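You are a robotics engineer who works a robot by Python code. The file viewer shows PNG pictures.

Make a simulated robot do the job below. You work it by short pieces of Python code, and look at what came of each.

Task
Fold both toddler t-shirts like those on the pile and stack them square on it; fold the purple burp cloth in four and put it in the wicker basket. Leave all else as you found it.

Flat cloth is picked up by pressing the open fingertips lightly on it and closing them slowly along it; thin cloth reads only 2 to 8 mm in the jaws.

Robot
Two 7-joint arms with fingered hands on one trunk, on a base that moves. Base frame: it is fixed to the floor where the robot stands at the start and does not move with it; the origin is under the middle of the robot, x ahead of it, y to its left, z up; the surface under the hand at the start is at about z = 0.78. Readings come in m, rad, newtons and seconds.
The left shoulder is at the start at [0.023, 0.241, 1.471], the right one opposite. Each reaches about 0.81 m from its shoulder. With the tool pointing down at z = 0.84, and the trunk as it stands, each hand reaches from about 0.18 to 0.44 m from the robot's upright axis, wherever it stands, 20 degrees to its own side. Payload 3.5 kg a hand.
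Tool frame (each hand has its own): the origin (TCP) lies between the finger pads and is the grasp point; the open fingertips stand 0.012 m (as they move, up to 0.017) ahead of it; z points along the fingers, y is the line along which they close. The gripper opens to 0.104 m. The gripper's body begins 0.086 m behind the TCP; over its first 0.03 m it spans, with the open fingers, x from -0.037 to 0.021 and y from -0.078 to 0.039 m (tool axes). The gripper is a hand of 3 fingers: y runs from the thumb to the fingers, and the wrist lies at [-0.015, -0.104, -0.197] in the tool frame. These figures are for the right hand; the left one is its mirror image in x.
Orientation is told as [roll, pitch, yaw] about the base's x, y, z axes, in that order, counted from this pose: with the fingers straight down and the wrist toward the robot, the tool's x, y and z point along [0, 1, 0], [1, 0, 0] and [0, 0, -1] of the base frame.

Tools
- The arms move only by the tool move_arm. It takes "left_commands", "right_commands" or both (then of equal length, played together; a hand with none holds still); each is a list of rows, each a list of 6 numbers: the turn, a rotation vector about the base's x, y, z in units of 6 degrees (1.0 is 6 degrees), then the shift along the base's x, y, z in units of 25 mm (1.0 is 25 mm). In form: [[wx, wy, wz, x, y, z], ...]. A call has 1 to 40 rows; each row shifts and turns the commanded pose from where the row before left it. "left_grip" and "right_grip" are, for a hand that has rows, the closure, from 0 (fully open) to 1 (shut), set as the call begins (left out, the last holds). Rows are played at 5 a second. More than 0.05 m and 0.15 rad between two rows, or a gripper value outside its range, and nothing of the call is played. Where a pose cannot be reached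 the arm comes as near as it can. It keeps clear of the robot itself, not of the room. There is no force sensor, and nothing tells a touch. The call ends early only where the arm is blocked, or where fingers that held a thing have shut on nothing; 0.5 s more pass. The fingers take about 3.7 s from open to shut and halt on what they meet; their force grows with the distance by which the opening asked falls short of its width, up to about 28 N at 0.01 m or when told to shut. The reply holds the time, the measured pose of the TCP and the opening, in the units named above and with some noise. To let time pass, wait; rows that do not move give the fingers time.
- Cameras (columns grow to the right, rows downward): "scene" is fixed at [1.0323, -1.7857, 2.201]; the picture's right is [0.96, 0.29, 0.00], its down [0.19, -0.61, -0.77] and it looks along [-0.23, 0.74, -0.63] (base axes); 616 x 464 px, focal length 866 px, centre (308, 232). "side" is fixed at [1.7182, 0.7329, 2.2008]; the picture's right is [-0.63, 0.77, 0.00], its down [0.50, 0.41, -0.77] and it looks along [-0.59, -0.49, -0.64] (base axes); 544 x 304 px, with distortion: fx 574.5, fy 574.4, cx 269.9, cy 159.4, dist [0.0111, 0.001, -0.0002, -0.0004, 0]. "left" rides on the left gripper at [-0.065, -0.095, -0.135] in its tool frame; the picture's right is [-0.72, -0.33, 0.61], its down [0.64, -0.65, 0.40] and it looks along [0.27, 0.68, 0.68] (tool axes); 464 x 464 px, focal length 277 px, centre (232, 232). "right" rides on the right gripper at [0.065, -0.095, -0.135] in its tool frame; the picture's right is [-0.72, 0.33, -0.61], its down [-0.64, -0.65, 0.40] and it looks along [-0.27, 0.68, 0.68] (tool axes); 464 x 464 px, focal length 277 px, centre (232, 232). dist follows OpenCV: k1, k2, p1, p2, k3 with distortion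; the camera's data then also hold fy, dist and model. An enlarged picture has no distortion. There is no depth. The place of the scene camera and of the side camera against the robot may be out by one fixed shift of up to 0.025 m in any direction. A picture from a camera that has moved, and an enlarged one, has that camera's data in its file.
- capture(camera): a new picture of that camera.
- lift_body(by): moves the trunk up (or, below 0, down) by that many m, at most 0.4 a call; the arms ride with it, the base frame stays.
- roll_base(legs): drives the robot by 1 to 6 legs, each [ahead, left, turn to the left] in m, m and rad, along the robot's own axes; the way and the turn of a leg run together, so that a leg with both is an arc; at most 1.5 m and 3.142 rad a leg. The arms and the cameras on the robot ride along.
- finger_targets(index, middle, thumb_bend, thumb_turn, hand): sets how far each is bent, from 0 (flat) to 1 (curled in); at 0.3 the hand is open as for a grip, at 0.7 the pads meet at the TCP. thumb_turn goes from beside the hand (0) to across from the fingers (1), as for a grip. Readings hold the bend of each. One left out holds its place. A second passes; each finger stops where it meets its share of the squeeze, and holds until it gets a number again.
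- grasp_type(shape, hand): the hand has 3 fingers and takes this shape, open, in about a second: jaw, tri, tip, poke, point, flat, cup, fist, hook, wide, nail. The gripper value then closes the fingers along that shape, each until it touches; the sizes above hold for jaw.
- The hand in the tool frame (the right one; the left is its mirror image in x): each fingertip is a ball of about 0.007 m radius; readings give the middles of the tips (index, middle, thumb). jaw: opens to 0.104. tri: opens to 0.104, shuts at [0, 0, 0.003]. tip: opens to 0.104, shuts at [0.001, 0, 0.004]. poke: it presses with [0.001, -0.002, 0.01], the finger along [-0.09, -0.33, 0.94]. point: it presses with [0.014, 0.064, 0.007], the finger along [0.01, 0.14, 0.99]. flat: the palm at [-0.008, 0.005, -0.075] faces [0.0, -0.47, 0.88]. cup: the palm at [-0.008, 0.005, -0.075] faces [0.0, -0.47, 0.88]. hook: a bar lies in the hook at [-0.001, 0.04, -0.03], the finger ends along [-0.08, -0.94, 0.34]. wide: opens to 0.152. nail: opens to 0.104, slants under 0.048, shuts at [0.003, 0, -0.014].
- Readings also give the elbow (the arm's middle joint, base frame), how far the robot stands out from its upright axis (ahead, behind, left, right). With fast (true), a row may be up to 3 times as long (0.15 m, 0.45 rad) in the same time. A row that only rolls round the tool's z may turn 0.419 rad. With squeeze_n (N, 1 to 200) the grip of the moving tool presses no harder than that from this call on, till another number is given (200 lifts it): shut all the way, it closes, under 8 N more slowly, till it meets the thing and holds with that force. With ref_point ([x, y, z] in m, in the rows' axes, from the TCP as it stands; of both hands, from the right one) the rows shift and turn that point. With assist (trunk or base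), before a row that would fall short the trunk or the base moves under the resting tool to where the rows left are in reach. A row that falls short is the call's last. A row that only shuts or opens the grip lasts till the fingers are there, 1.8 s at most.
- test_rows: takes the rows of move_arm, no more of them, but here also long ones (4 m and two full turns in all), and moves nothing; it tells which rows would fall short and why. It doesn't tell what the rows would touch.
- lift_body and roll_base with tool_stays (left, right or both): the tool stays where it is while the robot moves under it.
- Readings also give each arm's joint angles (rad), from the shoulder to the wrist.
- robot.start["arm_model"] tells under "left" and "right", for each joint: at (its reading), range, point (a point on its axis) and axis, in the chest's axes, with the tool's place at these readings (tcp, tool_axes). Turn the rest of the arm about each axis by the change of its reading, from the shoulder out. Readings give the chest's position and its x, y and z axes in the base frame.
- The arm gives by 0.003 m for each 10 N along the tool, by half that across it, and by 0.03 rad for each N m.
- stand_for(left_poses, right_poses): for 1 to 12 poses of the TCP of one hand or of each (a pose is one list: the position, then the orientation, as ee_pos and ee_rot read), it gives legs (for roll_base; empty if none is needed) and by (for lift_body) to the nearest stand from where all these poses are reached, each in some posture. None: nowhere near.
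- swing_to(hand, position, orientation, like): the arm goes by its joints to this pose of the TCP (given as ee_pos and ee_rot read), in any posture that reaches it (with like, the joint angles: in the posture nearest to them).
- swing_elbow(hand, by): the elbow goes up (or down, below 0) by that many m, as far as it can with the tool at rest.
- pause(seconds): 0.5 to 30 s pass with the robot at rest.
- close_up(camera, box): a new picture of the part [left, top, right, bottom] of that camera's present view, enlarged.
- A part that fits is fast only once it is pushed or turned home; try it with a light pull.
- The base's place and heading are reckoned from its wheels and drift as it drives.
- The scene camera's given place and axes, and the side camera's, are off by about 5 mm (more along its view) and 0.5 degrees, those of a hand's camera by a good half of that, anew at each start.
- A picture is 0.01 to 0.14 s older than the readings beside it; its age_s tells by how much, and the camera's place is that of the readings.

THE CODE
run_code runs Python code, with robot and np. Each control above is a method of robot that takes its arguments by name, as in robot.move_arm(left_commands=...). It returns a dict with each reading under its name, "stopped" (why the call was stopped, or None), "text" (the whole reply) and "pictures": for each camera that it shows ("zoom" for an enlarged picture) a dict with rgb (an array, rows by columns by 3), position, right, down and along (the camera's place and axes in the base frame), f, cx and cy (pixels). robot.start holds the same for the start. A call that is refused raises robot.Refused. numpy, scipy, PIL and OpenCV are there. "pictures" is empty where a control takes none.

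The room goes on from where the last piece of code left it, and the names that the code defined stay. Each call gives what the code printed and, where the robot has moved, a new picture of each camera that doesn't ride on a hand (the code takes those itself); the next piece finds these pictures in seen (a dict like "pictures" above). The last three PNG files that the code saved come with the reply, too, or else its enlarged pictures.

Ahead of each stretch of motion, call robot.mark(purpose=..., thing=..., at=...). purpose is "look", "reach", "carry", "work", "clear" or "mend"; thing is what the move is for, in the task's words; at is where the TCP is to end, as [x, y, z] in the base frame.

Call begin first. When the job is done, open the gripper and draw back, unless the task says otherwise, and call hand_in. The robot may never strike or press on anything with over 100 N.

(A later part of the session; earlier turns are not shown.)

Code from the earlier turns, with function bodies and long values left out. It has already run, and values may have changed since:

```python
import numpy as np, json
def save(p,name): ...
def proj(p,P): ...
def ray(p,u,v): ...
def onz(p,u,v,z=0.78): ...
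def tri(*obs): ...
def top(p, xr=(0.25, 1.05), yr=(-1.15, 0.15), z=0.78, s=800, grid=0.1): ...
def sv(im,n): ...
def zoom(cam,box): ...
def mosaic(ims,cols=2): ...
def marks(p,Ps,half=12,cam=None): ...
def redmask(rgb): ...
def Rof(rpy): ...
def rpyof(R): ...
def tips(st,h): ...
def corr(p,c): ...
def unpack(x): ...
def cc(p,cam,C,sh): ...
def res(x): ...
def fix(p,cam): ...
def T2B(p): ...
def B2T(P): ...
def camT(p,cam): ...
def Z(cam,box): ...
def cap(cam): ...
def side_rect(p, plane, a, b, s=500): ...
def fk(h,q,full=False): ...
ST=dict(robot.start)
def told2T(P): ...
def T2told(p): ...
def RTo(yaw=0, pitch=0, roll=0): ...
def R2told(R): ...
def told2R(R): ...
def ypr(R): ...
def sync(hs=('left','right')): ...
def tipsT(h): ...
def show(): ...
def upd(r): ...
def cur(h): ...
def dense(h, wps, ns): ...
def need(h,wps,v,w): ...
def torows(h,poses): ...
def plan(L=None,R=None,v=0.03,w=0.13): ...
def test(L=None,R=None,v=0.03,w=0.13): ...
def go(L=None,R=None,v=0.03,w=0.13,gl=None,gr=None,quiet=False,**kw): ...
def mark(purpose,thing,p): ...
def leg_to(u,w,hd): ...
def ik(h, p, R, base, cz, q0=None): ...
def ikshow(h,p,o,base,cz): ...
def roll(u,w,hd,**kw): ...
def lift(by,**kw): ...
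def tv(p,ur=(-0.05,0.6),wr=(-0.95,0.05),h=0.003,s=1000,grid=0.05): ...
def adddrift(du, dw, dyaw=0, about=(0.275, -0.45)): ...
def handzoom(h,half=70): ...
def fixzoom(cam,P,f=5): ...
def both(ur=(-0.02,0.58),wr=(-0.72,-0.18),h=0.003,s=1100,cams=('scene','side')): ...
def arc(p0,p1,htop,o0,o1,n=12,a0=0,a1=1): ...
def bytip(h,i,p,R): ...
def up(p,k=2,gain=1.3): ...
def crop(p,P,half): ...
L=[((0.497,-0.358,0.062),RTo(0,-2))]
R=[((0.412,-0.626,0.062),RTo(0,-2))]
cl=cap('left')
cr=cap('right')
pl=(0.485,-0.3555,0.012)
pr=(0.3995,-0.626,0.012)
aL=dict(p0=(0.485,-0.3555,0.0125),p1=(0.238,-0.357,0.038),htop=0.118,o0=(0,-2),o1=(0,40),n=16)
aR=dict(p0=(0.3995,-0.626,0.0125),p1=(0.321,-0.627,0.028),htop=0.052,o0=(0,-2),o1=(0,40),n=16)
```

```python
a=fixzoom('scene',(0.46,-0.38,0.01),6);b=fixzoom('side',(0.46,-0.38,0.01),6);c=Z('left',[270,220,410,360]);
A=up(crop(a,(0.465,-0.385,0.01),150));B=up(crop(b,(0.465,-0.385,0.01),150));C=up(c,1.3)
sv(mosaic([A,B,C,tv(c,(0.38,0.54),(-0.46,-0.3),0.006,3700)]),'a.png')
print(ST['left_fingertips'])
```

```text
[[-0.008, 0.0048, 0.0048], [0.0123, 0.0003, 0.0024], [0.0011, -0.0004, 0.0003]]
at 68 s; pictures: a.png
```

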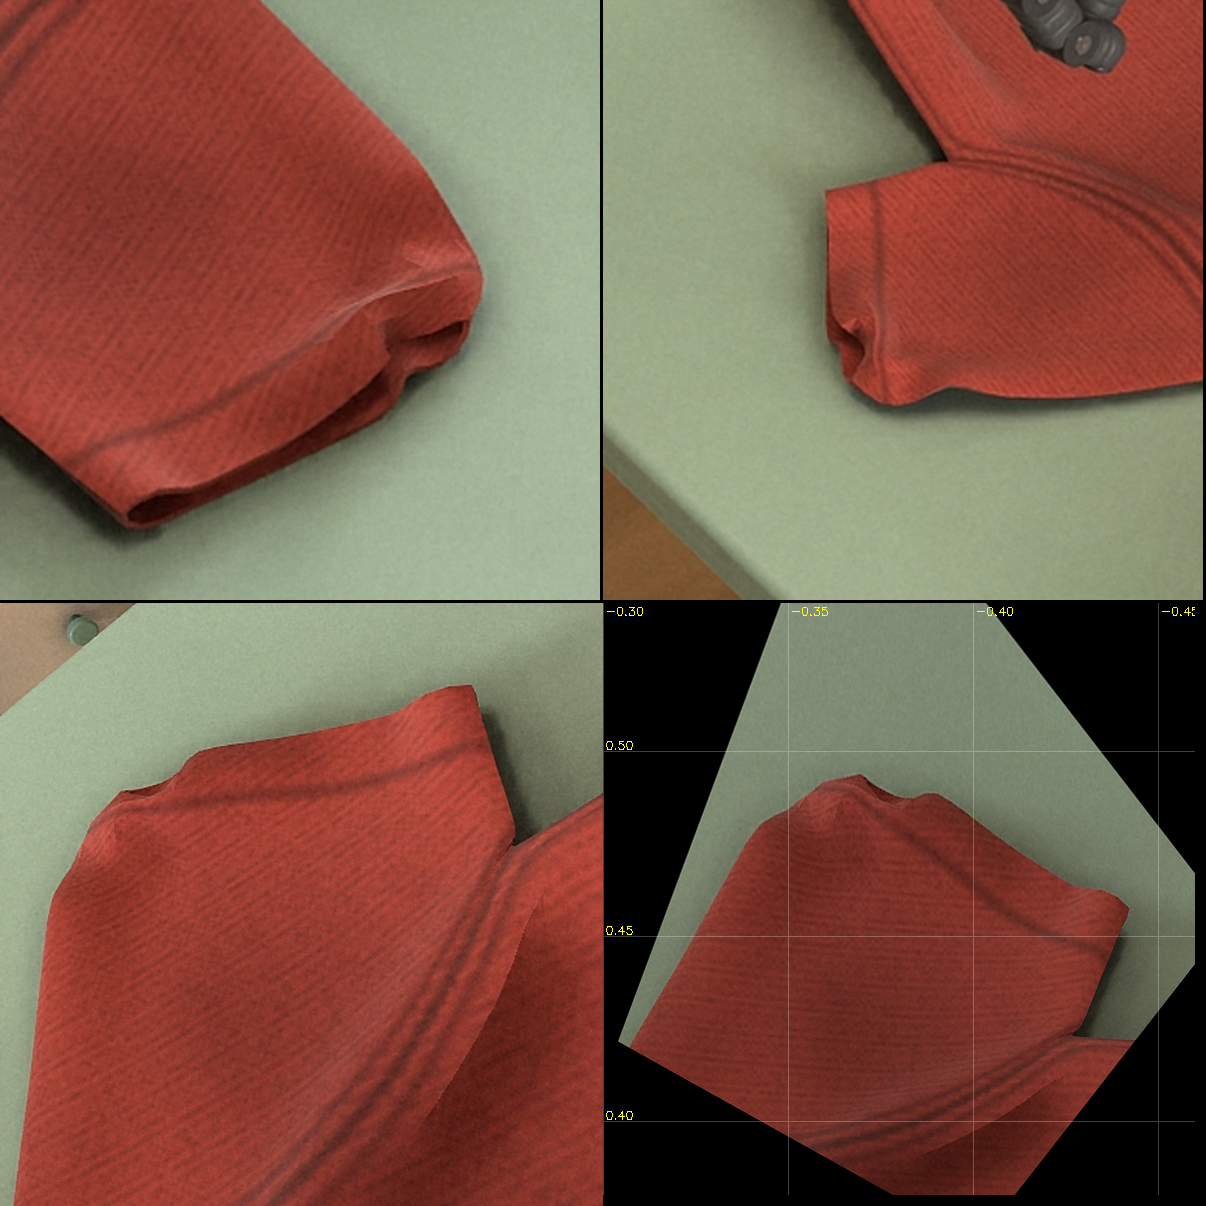

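```python
mark('mend','red t-shirt',(0.4695,-0.398,0.0125))
L=[((0.44,-0.38,0.075),RTo(-12,6)),((0.467,-0.397,0.04),RTo(-25,-1)),((0.4685,-0.398,0.02),RTo(-25,-2)),((0.4685,-0.398,0.0125),RTo(-25,-2))]
go(L,None,v=[0.012,0.012,0.008,0.003],gl=0.68)
a=handzoom('left',50)
n=np.array([np.cos(np.radians(-25)),np.sin(np.radians(-25)),0])
pl=np.array((0.4685,-0.398,0.0125))-0.014*n
go([(pl,RTo(-25,-2))]*4,None,v=0.0025,gl=1)
print(ST['left_fingertips'])
b=handzoom('left',50);c=fixzoom('scene',pl,6)
go([(pl+[-0.004,0,0.025],RTo(-20,2))],None,v=0.007)
sv(mosaic([a,b,c,fixzoom('scene',pl,6)]),'a.png')
```

```text
NOTE ["left joints allow a turn about the tool's z of: [1.047, -1.745]"]
t 71.5 stopped None base [-0.167 -0.52 ] -8.2 chest z 1.1909
  left [ 0.4683 -0.3981  0.0136] [-24.9  -1.6   0.1] err mm [-0.2 -0.1  1.1] w 0.0335 tips h [ 8.7  9.2 11. ] bend [0.58, 0.57, 0.58, 1.0] q [ 0.76  0.38 -0.52  1.33  0.54 -1.12  0.09]
  right [ 0.3748 -0.6263  0.046 ] [ 0.1 13.8 -0.4] err mm [-0.5  0.  -0.6] w 0.0 tips h [42.7 42.8 40.1] bend [0.7, 0.71, 0.7, 1.0] q [ 0.59  0.13 -0.78  1.69 -0.14 -1.22  0.71]
NOTE ["left joints allow a turn about the tool's z of: [1.047, -1.92]"]
t 73.8 stopped None base [-0.167 -0.52 ] -8.2 chest z 1.1908
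  left [ 0.4551 -0.3926  0.0137] [-24.9  -1.6   0.1] err mm [-0.7 -0.6  1.2] w 0.0 tips h [ 9.3  9.1 11. ] bend [0.7, 0.72, 0.7, 1.0] q [ 0.72  0.41 -0.51  1.4   0.54 -1.14  0.11]
  right [ 0.3748 -0.6263  0.046 ] [ 0.1 13.8 -0.3] err mm [-0.5  0.  -0.6] w 0.0 tips h [42.7 42.7 40.1] bend [0.7, 0.71, 0.7, 1.0] q [ 0.59  0.13 -0.78  1.69 -0.14 -1.22  0.71]
[[-0.007, 0.0024, 0.0043], [0.0122, -0.0005, 0.0046], [0.0011, -0.0076, 0.0029]]
NOTE ["left joints allow a turn about the tool's z of: [1.396, -2.094]"]
t 75.2 stopped None base [-0.167 -0.52 ] -8.2 chest z 1.1908
  left [ 0.4513 -0.3917  0.0369] [-20.    2.2   0.1] err mm [-0.5  0.4 -0.6] w 0.0 tips h [32.7 32.3 33.7] bend [0.69, 0.71, 0.7, 1.0] q [ 0.66  0.43 -0.48  1.55  0.44 -1.17  0.24]
  right [ 0.3751 -0.6263  0.0459] [ 0.1 13.8 -0.4] err mm [-0.2  0.1 -0.7] w 0.0 tips h [42.6 42.7 40. ] bend [0.7, 0.71, 0.7, 1.0] q [ 0.59  0.13 -0.78  1.69 -0.14 -1.22  0.71]
at 75 s; pictures: scene, side, a.png
```

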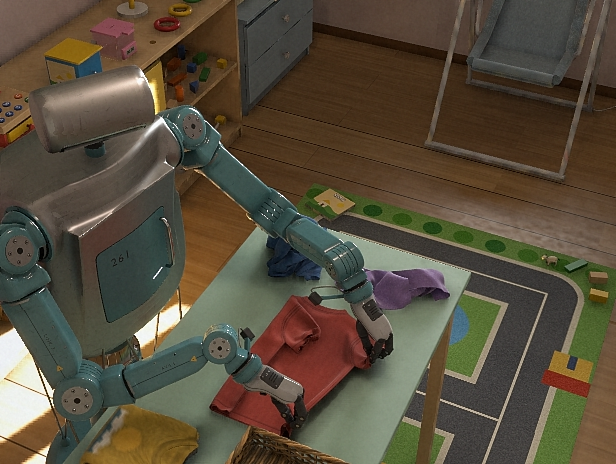

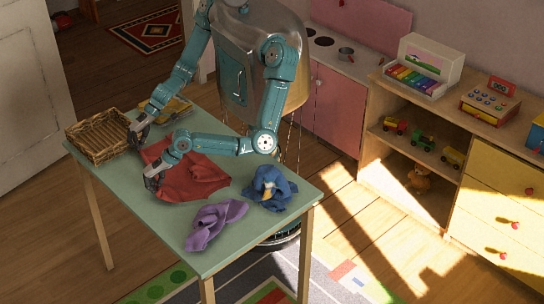

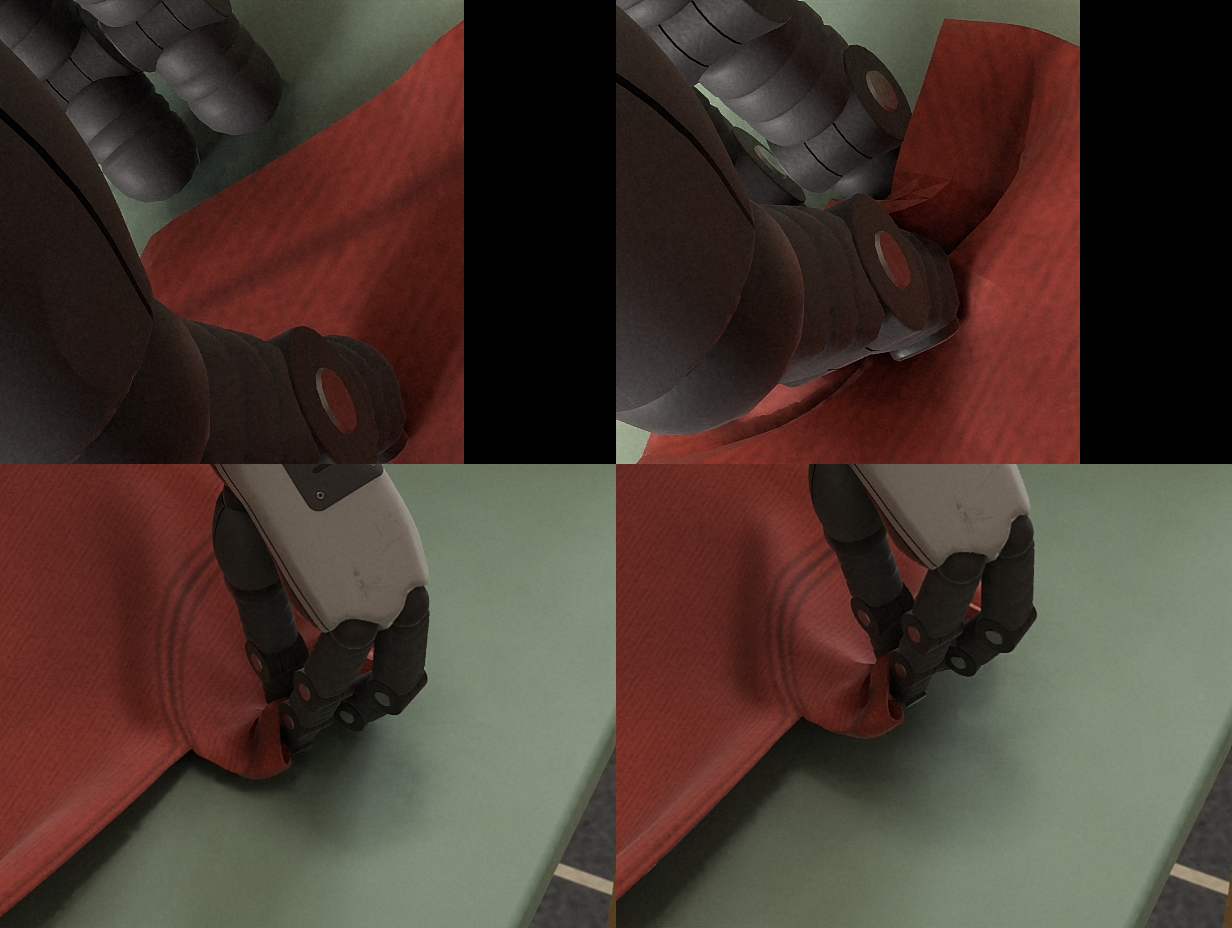

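```python
mark('work','red t-shirt',(0.268,-0.394,0.04))
L=[((0.43,-0.393,0.07),RTo(-14,8)),((0.395,-0.394,0.092),RTo(-8,15)),((0.355,-0.394,0.097),RTo(-3,22)),((0.315,-0.394,0.086),RTo(2,29)),((0.285,-0.394,0.064),RTo(6,35)),((0.268,-0.394,0.041),RTo(8,40))]
R=[((0.375,-0.6265,0.047),RTo(0,14)),((0.372,-0.627,0.05),RTo(0,17)),((0.358,-0.627,0.052),RTo(0,22)),((0.343,-0.627,0.049),RTo(0,29)),((0.33,-0.627,0.04),RTo(0,35)),((0.321,-0.627,0.028),RTo(0,40))]
t=test(L,R,v=0.016)
if 'every row' in t['text']:
    go(L,R,v=0.016,w=0.08)
    sv(mosaic([cap('left'),cap('right'),fixzoom('scene',(0.29,-0.48,0.02),2.7),fixzoom('side',(0.29,-0.45,0.02),3.5)]),'a.png')
    sv(both(h=0.008),'b.png')
```

```text
TEST 17 every row is in reach
left fingertips at the last pose, as now bent (base frame): [[0.617, -0.499, 0.818], [0.614, -0.48, 0.816], [0.608, -0.491, 0.812]]
right fingertips at the last pose, as now bent (base frame): [[0.638, -0.725, 0.806], [0.635, -0.74, 0.805], [0.629, -0.73, 0.798]]
NOTE ["left joints allow a turn about the tool's z of: [5.411, -0.524]", "right joints allow a turn about the tool's z of: [0.524, -2.094]"]
t 79.2 stopped None base [-0.167 -0.52 ] -8.2 chest z 1.1911
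  left [ 0.2674 -0.3938  0.0397] [ 8.  39.9 -0.2] err mm [-0.6  0.2 -1.3] w 0.0 tips h [38.  35.8 32.7] bend [0.7, 0.72, 0.7, 1.0] q [-0.22  0.31 -0.61  2.13 -1.2  -1.    1.31]
  right [ 0.3207 -0.6268  0.0279] [ 0.2 40.1 -0.4] err mm [-0.3  0.2 -0.1] w 0.0 tips h [26.5 27.  19.8] bend [0.7, 0.71, 0.7, 1.0] q [ 0.22  0.24 -0.85  1.8  -0.94 -0.8   1.2 ]
at 79 s; pictures: scene, side, a.png, b.png
```

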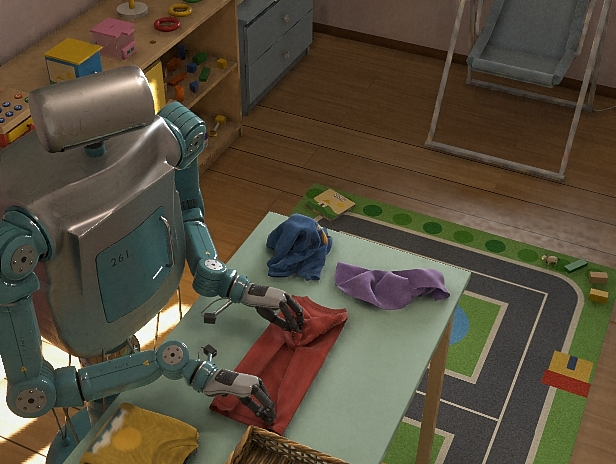

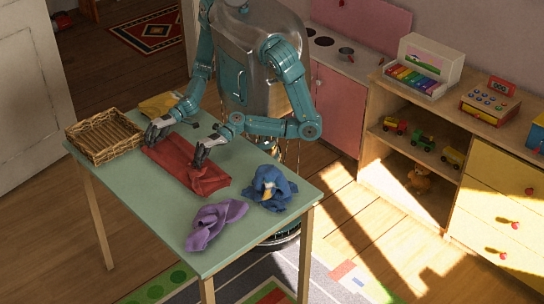

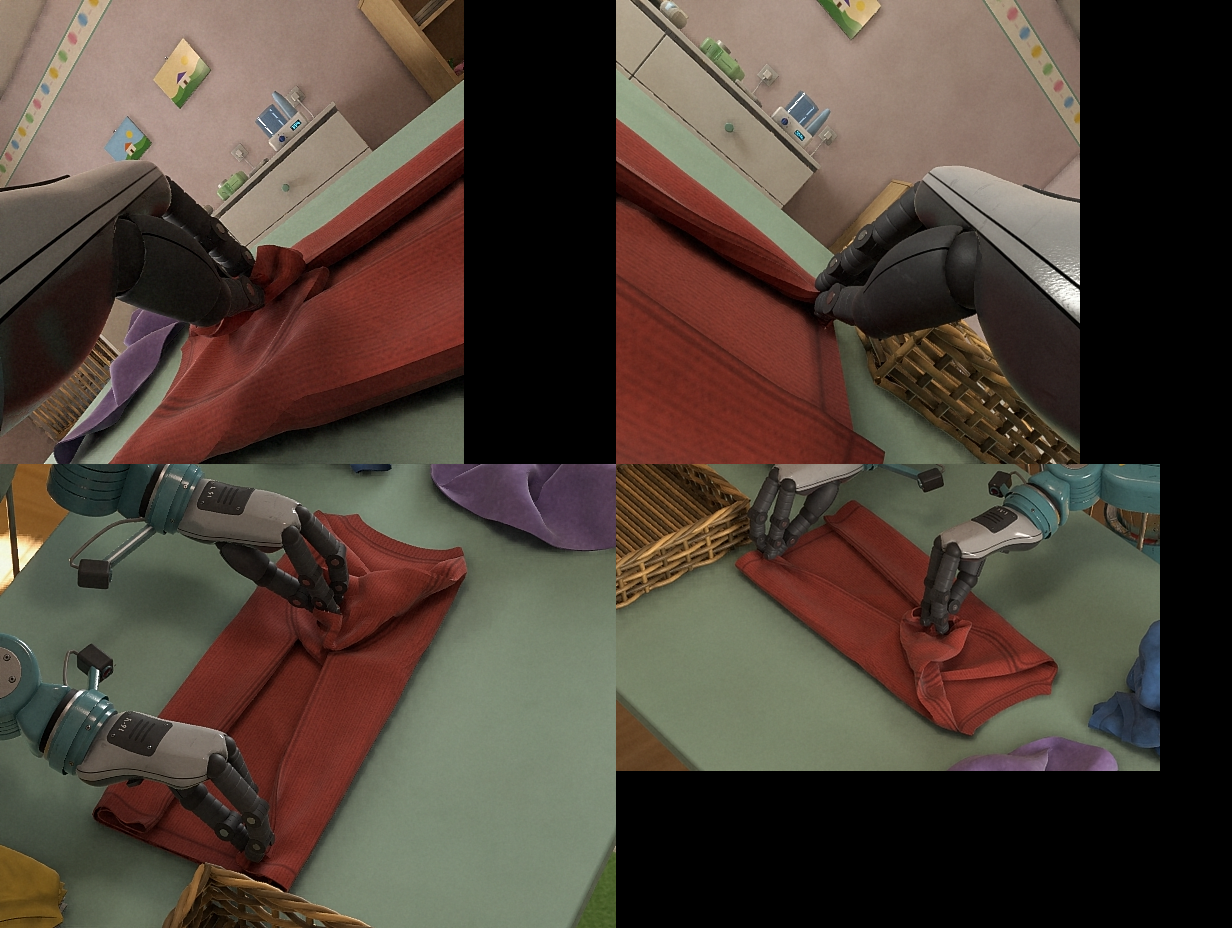

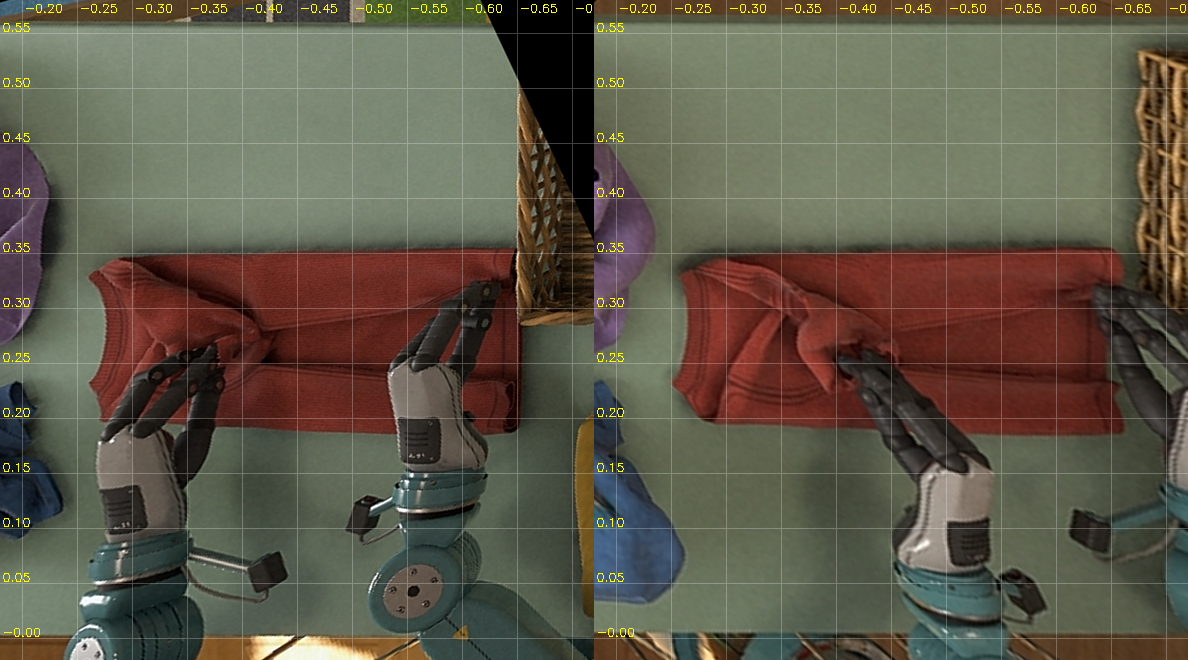

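```python
a=fixzoom('scene',(0.29,-0.35,0.02),5);b=fixzoom('side',(0.29,-0.35,0.02),6)
A=up(a,1.5);B=up(b,1.7)
sv(mosaic([A,B],1),'a.png')
```

```text
at 79 s; pictures: a.png
```

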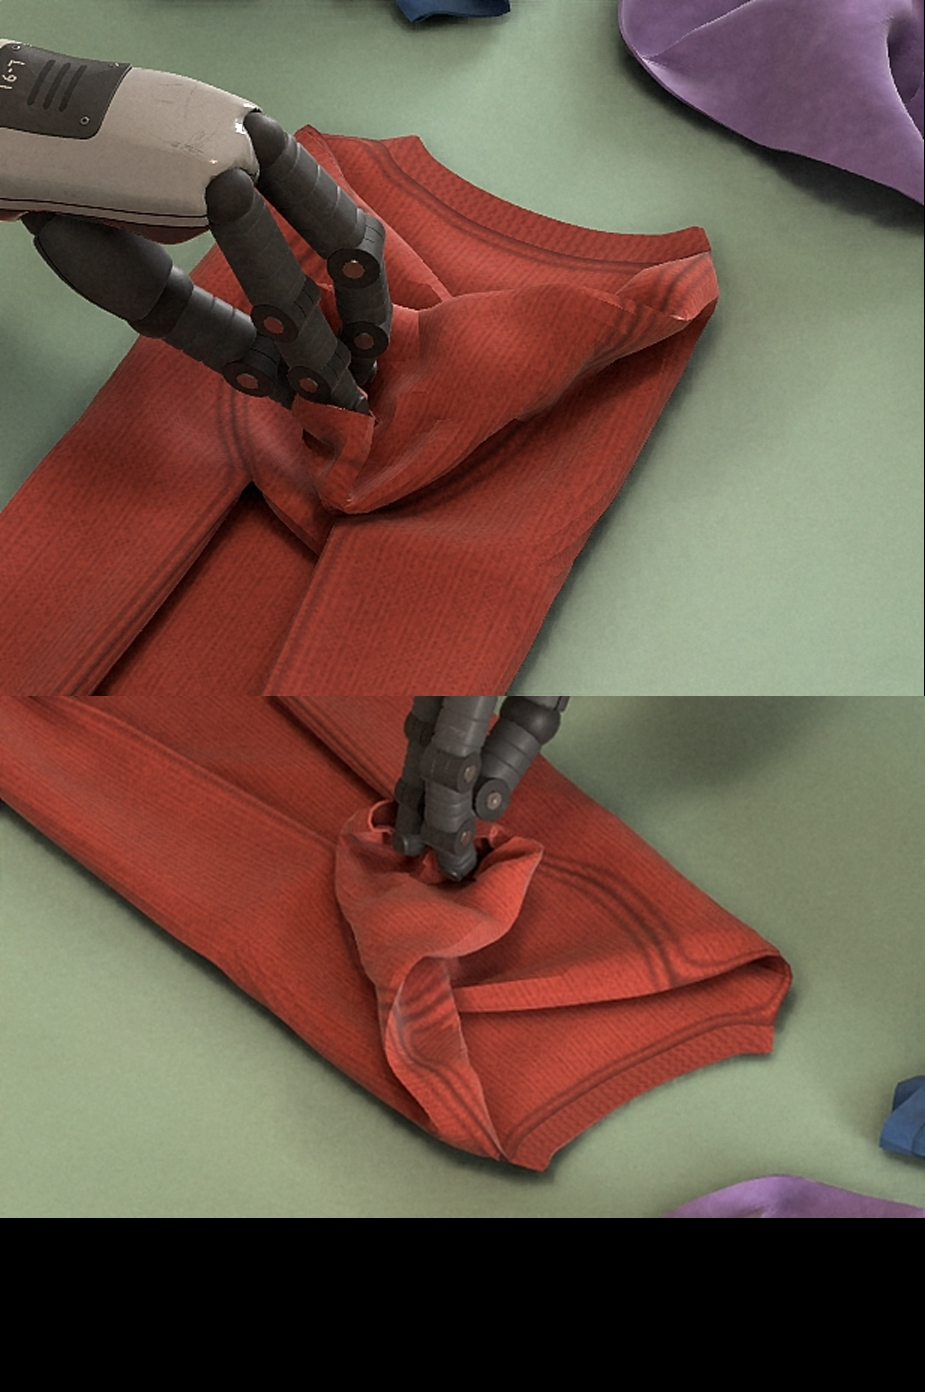

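```python
mark('mend','red t-shirt',(0.428,-0.39,0.045))
L=[((0.285,-0.392,0.075),RTo(6,32)),((0.335,-0.39,0.092),RTo(0,20)),((0.39,-0.389,0.08),RTo(-8,6)),((0.428,-0.389,0.045),RTo(-15,-6))]
R=[((0.33,-0.627,0.04),RTo(0,32)),((0.348,-0.628,0.047),RTo(0,20)),((0.37,-0.628,0.042),RTo(0,8)),((0.385,-0.628,0.03),RTo(0,-2))]
go(L,R,v=0.016,w=0.09)
sv(mosaic([cap('left'),cap('right'),fixzoom('scene',(0.33,-0.42,0.02),3.2),fixzoom('side',(0.33,-0.42,0.02),4)]),'a.png')
sv(both(h=0.006),'b.png')
```

```text
NOTE ["left joints allow a turn about the tool's z of: [1.571, -1.92]", "right joints allow a turn about the tool's z of: [1.396, -1.571]"]
t 82.8 stopped None base [-0.167 -0.52 ] -8.2 chest z 1.191
  left [ 0.4272 -0.3884  0.044 ] [-15.   -6.1  -0.1] err mm [-0.8  0.6 -1. ] w 0.0 tips h [39.5 39.5 41.9] bend [0.69, 0.71, 0.7, 1.0] q [ 0.67  0.35 -0.4   1.59  0.38 -1.42  0.28]
  right [ 0.3846 -0.628   0.0296] [ 0.1 -1.6 -0.1] err mm [-0.4 -0.  -0.4] w 0.0 tips h [25.9 24.9 25. ] bend [0.7, 0.71, 0.7, 1.0] q [ 0.77  0.08 -0.77  1.45  0.12 -1.35  0.63]
at 83 s; pictures: scene, side, a.png, b.png
```

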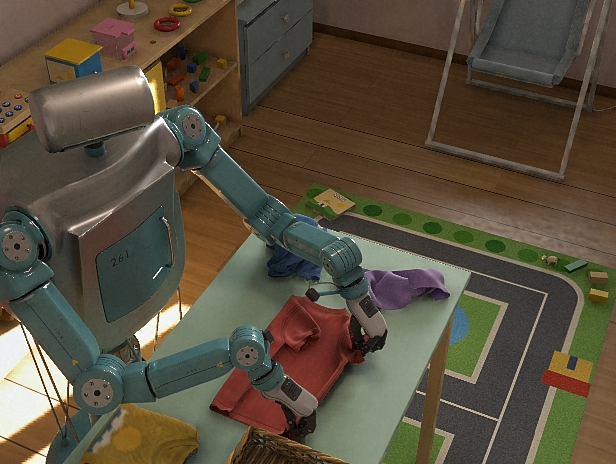

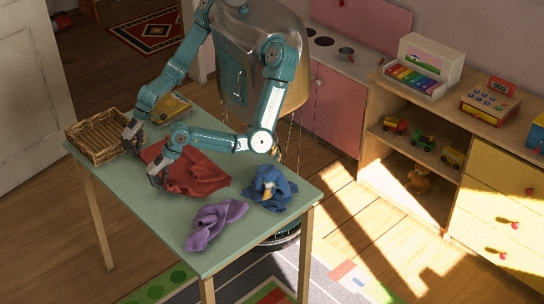

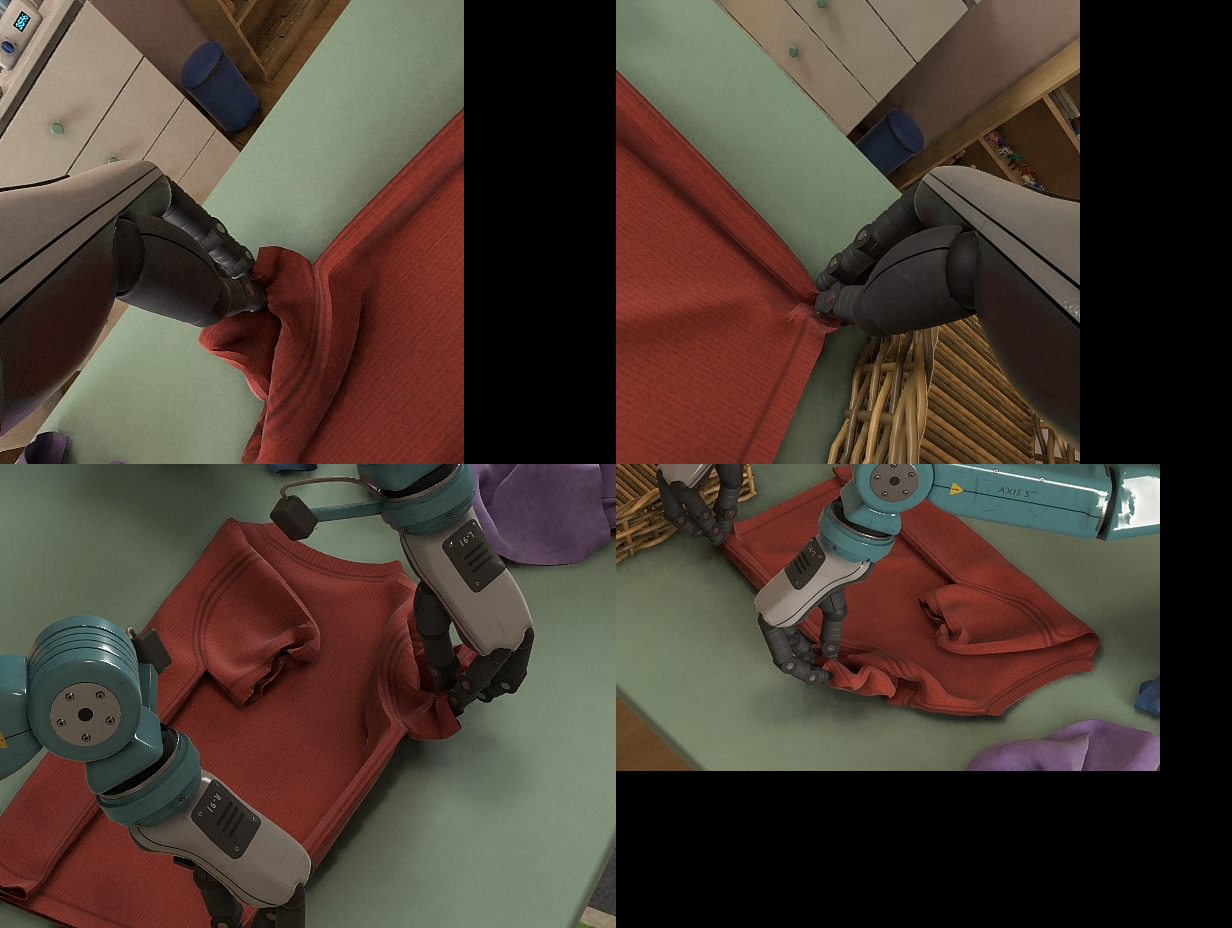

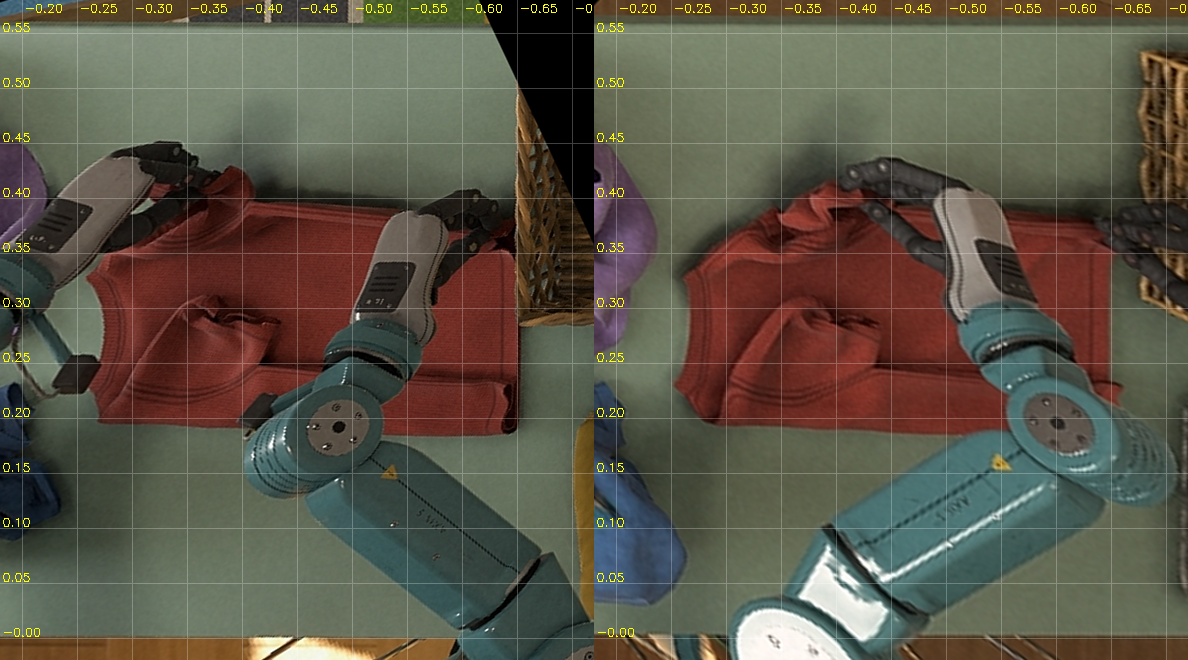

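```python
go([((0.445,-0.392,0.032),RTo(-20,-12)),((0.462,-0.396,0.026),RTo(-22,-14))],[((0.39,-0.628,0.025),RTo(0,-6)),((0.396,-0.628,0.021),RTo(0,-8))],v=0.006,w=0.06)
sv(mosaic([cap('left'),cap('right'),fixzoom('scene',(0.38,-0.38,0.02),4.5),fixzoom('side',(0.38,-0.36,0.02),6)]),'a.png')
sv(both(h=0.006),'b.png')
```

```text
NOTE ["left joints allow a turn about the tool's z of: [0.873, -1.396]", "right joints allow a turn about the tool's z of: [1.047, -1.222]"]
t 84.9 stopped None base [-0.167 -0.52 ] -8.2 chest z 1.1909
  left [ 0.4609 -0.3959  0.0248] [-21.9 -14.    0.1] err mm [-1.1  0.1 -1.2] w 0.0 tips h [20.  20.5 23.8] bend [0.69, 0.71, 0.7, 1.0] q [ 0.88  0.27 -0.46  1.18  0.48 -1.38  0.06]
  right [ 0.3957 -0.6281  0.0208] [ 0.1 -7.6 -0.3] err mm [-0.3 -0.1 -0.2] w 0.0 tips h [16.9 15.9 18.2] bend [0.7, 0.71, 0.7, 1.0] q [ 0.85  0.02 -0.75  1.27  0.2  -1.36  0.58]
at 85 s; pictures: scene, side, a.png, b.png
```

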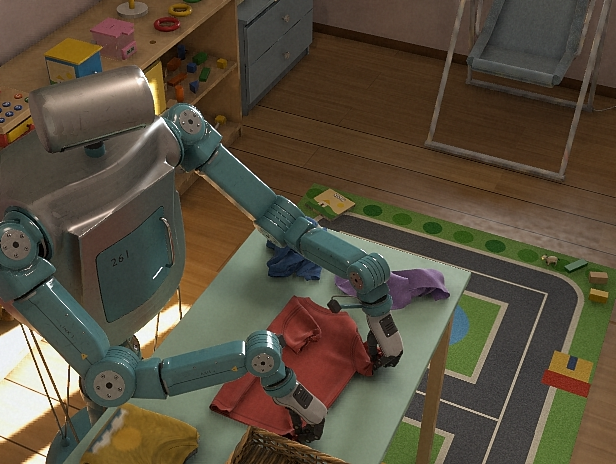

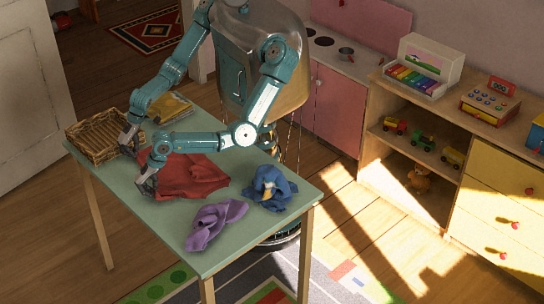

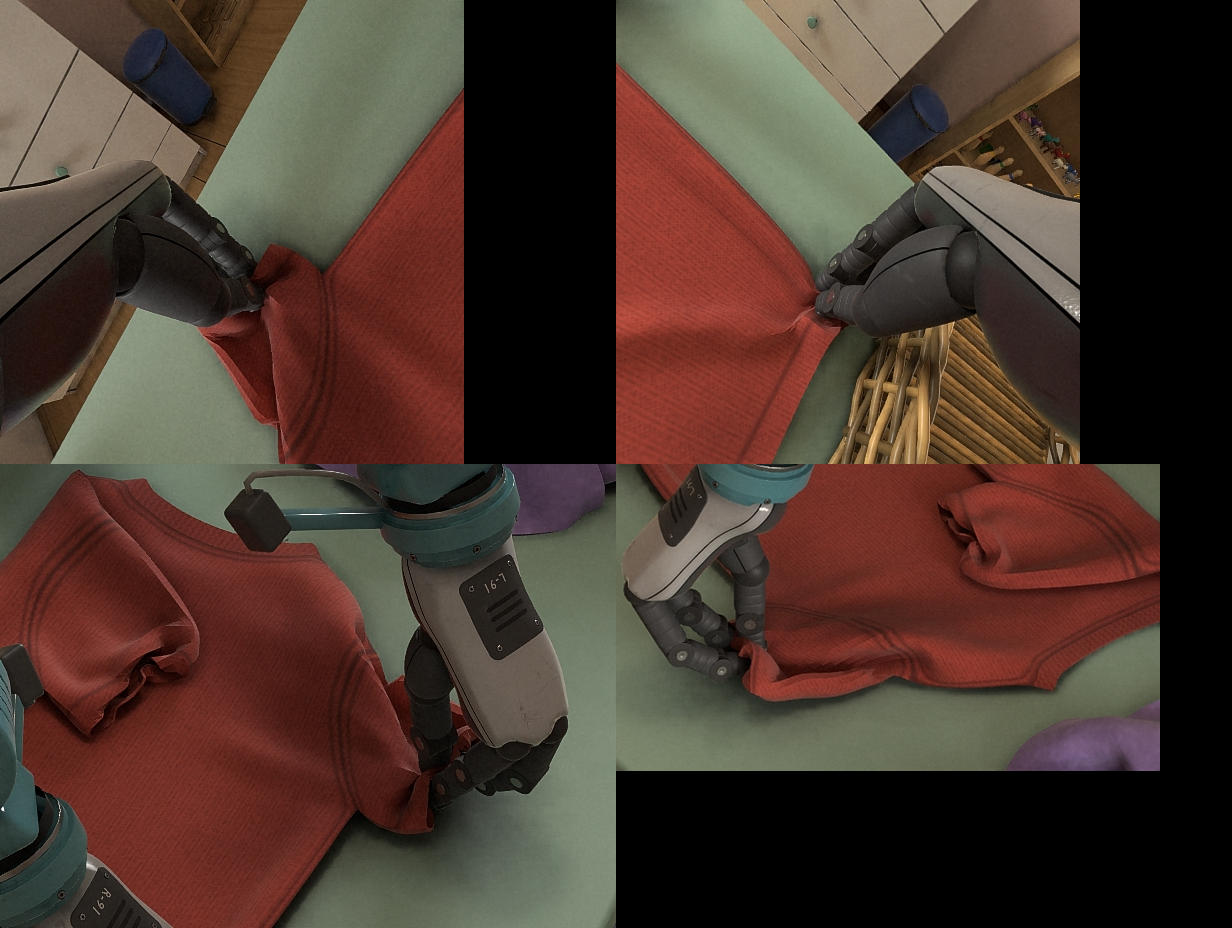

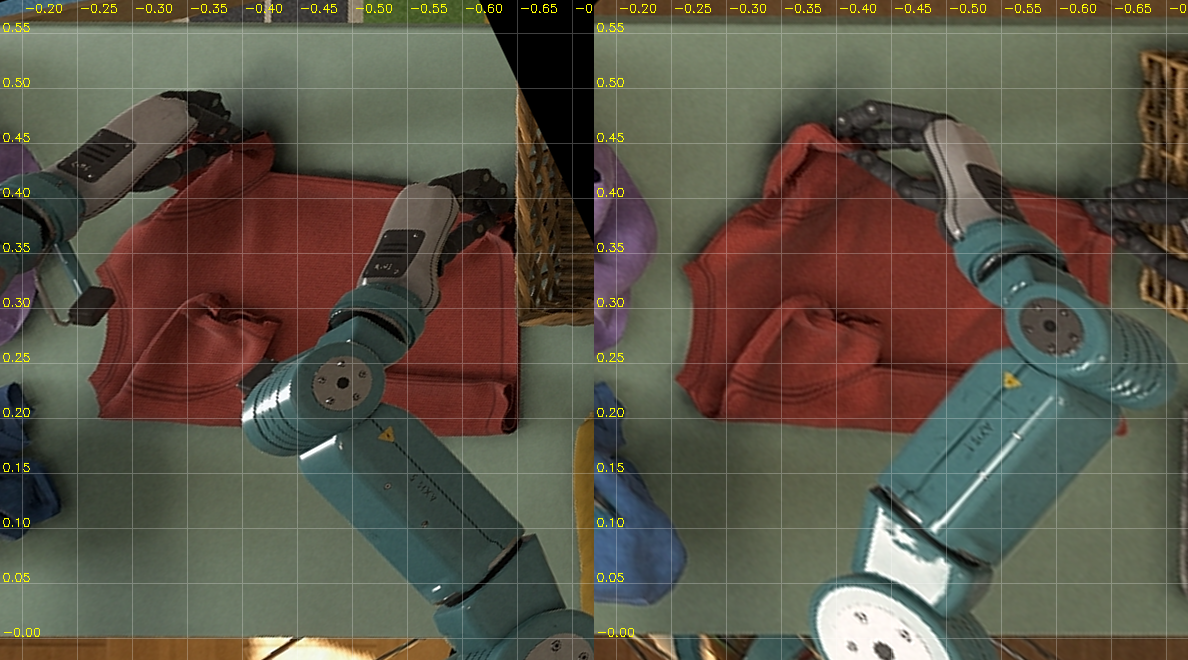

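```python
mark('work','red t-shirt',(0.295,-0.39,0.052))
L=[((0.445,-0.395,0.045),RTo(-18,-4)),((0.41,-0.393,0.064),RTo(-10,10)),((0.37,-0.392,0.072),RTo(-3,23)),((0.33,-0.391,0.068),RTo(4,35)),((0.298,-0.39,0.055),RTo(8,44))]
R=[((0.39,-0.628,0.028),RTo(0,-1)),((0.378,-0.628,0.036),RTo(0,11)),((0.363,-0.628,0.039),RTo(0,23)),((0.348,-0.628,0.037),RTo(0,34)),((0.334,-0.628,0.032),RTo(0,42))]
go(L,R,v=0.014,w=0.09)
sv(mosaic([cap('left'),cap('right'),fixzoom('scene',(0.31,-0.38,0.02),4.5),fixzoom('side',(0.31,-0.36,0.02),6)]),'a.png')
sv(both(h=0.008),'b.png')
```

```text
NOTE ["left joints allow a turn about the tool's z of: [5.411, -0.349]", "right joints allow a turn about the tool's z of: [0.524, -2.094]"]
t 88.6 stopped None base [-0.167 -0.52 ] -8.2 chest z 1.1903
  left [ 0.2963 -0.3894  0.0543] [ 8.3 44.  -0.2] err mm [-1.7  0.6 -0.7] w 0.0 tips h [52.9 50.6 47.1] bend [0.69, 0.72, 0.7, 1.0] q [-0.22  0.19 -0.47  2.09 -1.25 -0.84  1.27]
  right [ 0.3332 -0.6284  0.0314] [ 0.3 41.9 -0.4] err mm [-0.8 -0.4 -0.6] w 0.0 tips h [29.3 29.6 22.9] bend [0.71, 0.71, 0.7, 1.0] q [ 0.26  0.26 -0.88  1.76 -0.96 -0.8   1.26]
at 92 s; pictures: scene, side, a.png, b.png
```

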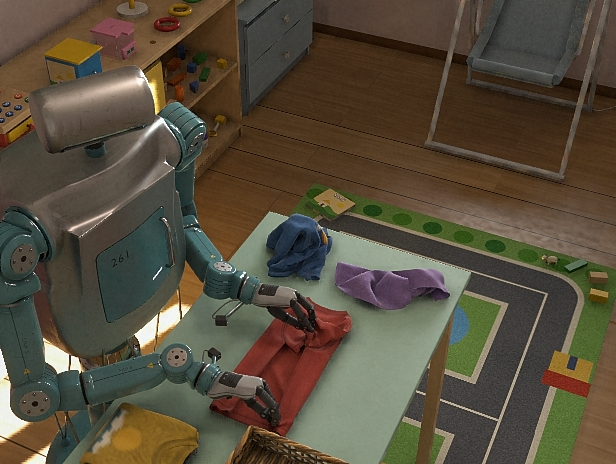

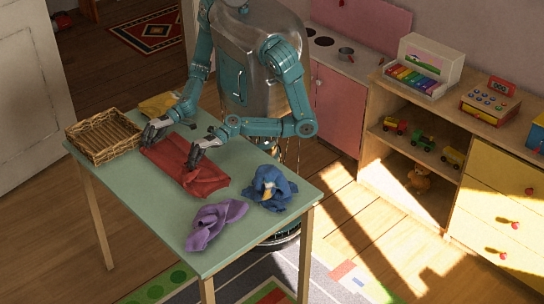

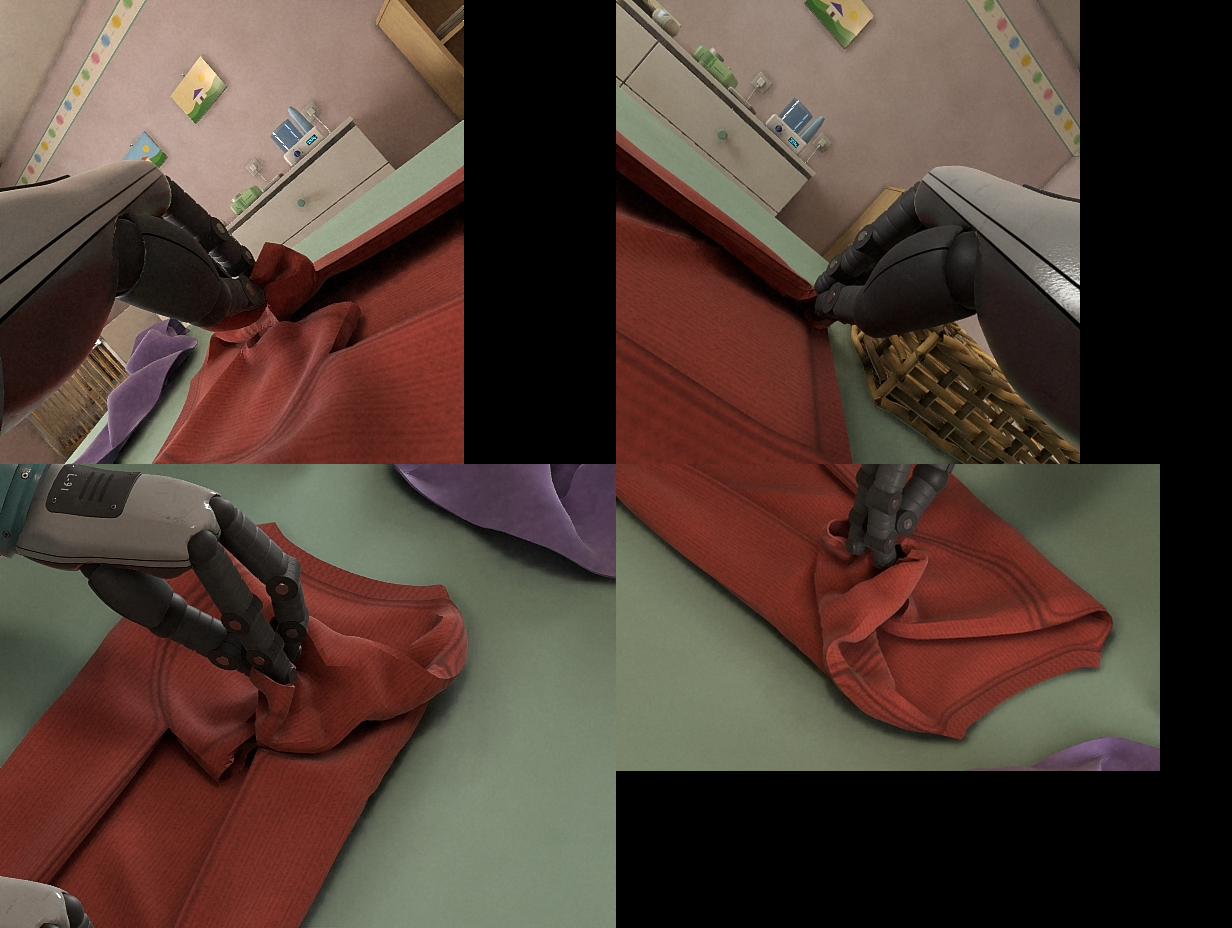

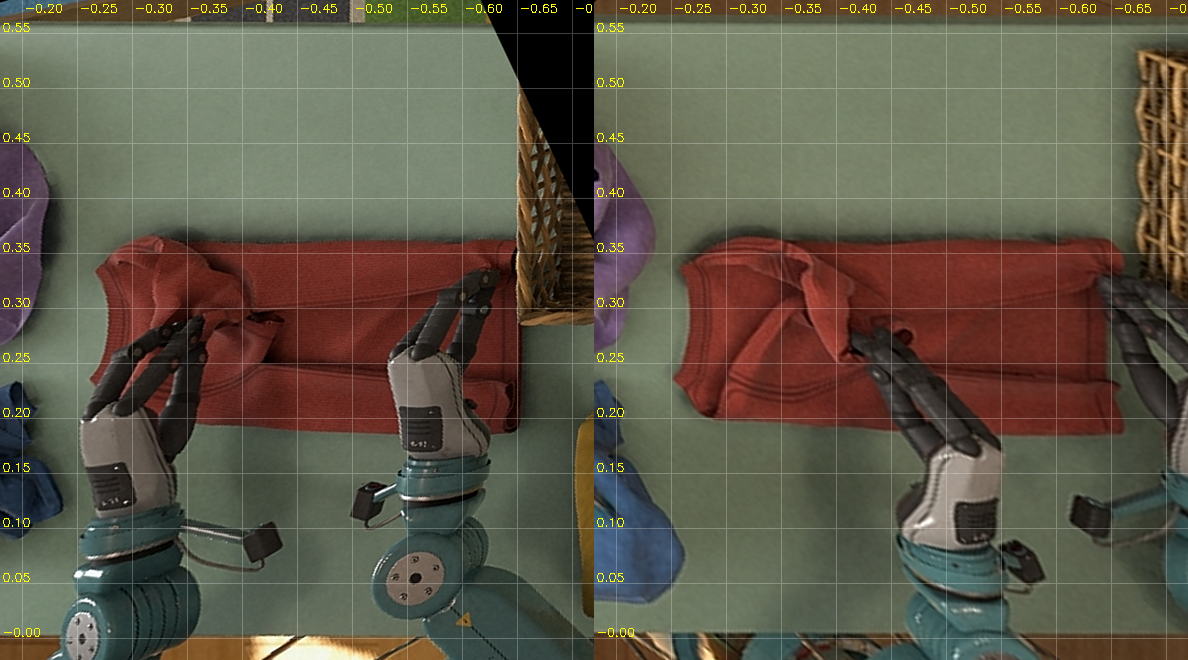

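```python
go([((0.275,-0.388,0.052),RTo(8,46)),((0.254,-0.387,0.047),RTo(8,46))],[((0.331,-0.628,0.031),RTo(0,43)),((0.328,-0.628,0.030),RTo(0,44))],v=0.007,w=0.09)
sv(mosaic([cap('left'),cap('right'),fixzoom('scene',(0.30,-0.38,0.02),4.5),fixzoom('side',(0.30,-0.36,0.02),6)]),'a.png')
sv(both(h=0.008),'b.png')
```

```text
NOTE ["left joints allow a turn about the tool's z of: [5.236, -0.524]", "right joints allow a turn about the tool's z of: [0.698, -2.269]"]
t 95.3 stopped None base [-0.167 -0.52 ] -8.2 chest z 1.1906
  left [ 0.2537 -0.3861  0.0459] [ 8.  46.1  0.1] err mm [-0.3  0.9 -1.1] w 0.0 tips h [44.6 42.4 38.6] bend [0.69, 0.72, 0.7, 1.0] q [-0.34  0.25 -0.54  2.11 -1.46 -0.88  1.46]
  right [ 0.3277 -0.6283  0.0303] [-0.  44.1 -0.2] err mm [-0.3 -0.3  0.3] w 0.0 tips h [28.  28.6 21.6] bend [0.71, 0.71, 0.7, 1.0] q [ 0.24  0.25 -0.88  1.75 -1.07 -0.78  1.34]
at 96 s; pictures: scene, side, a.png, b.png
```

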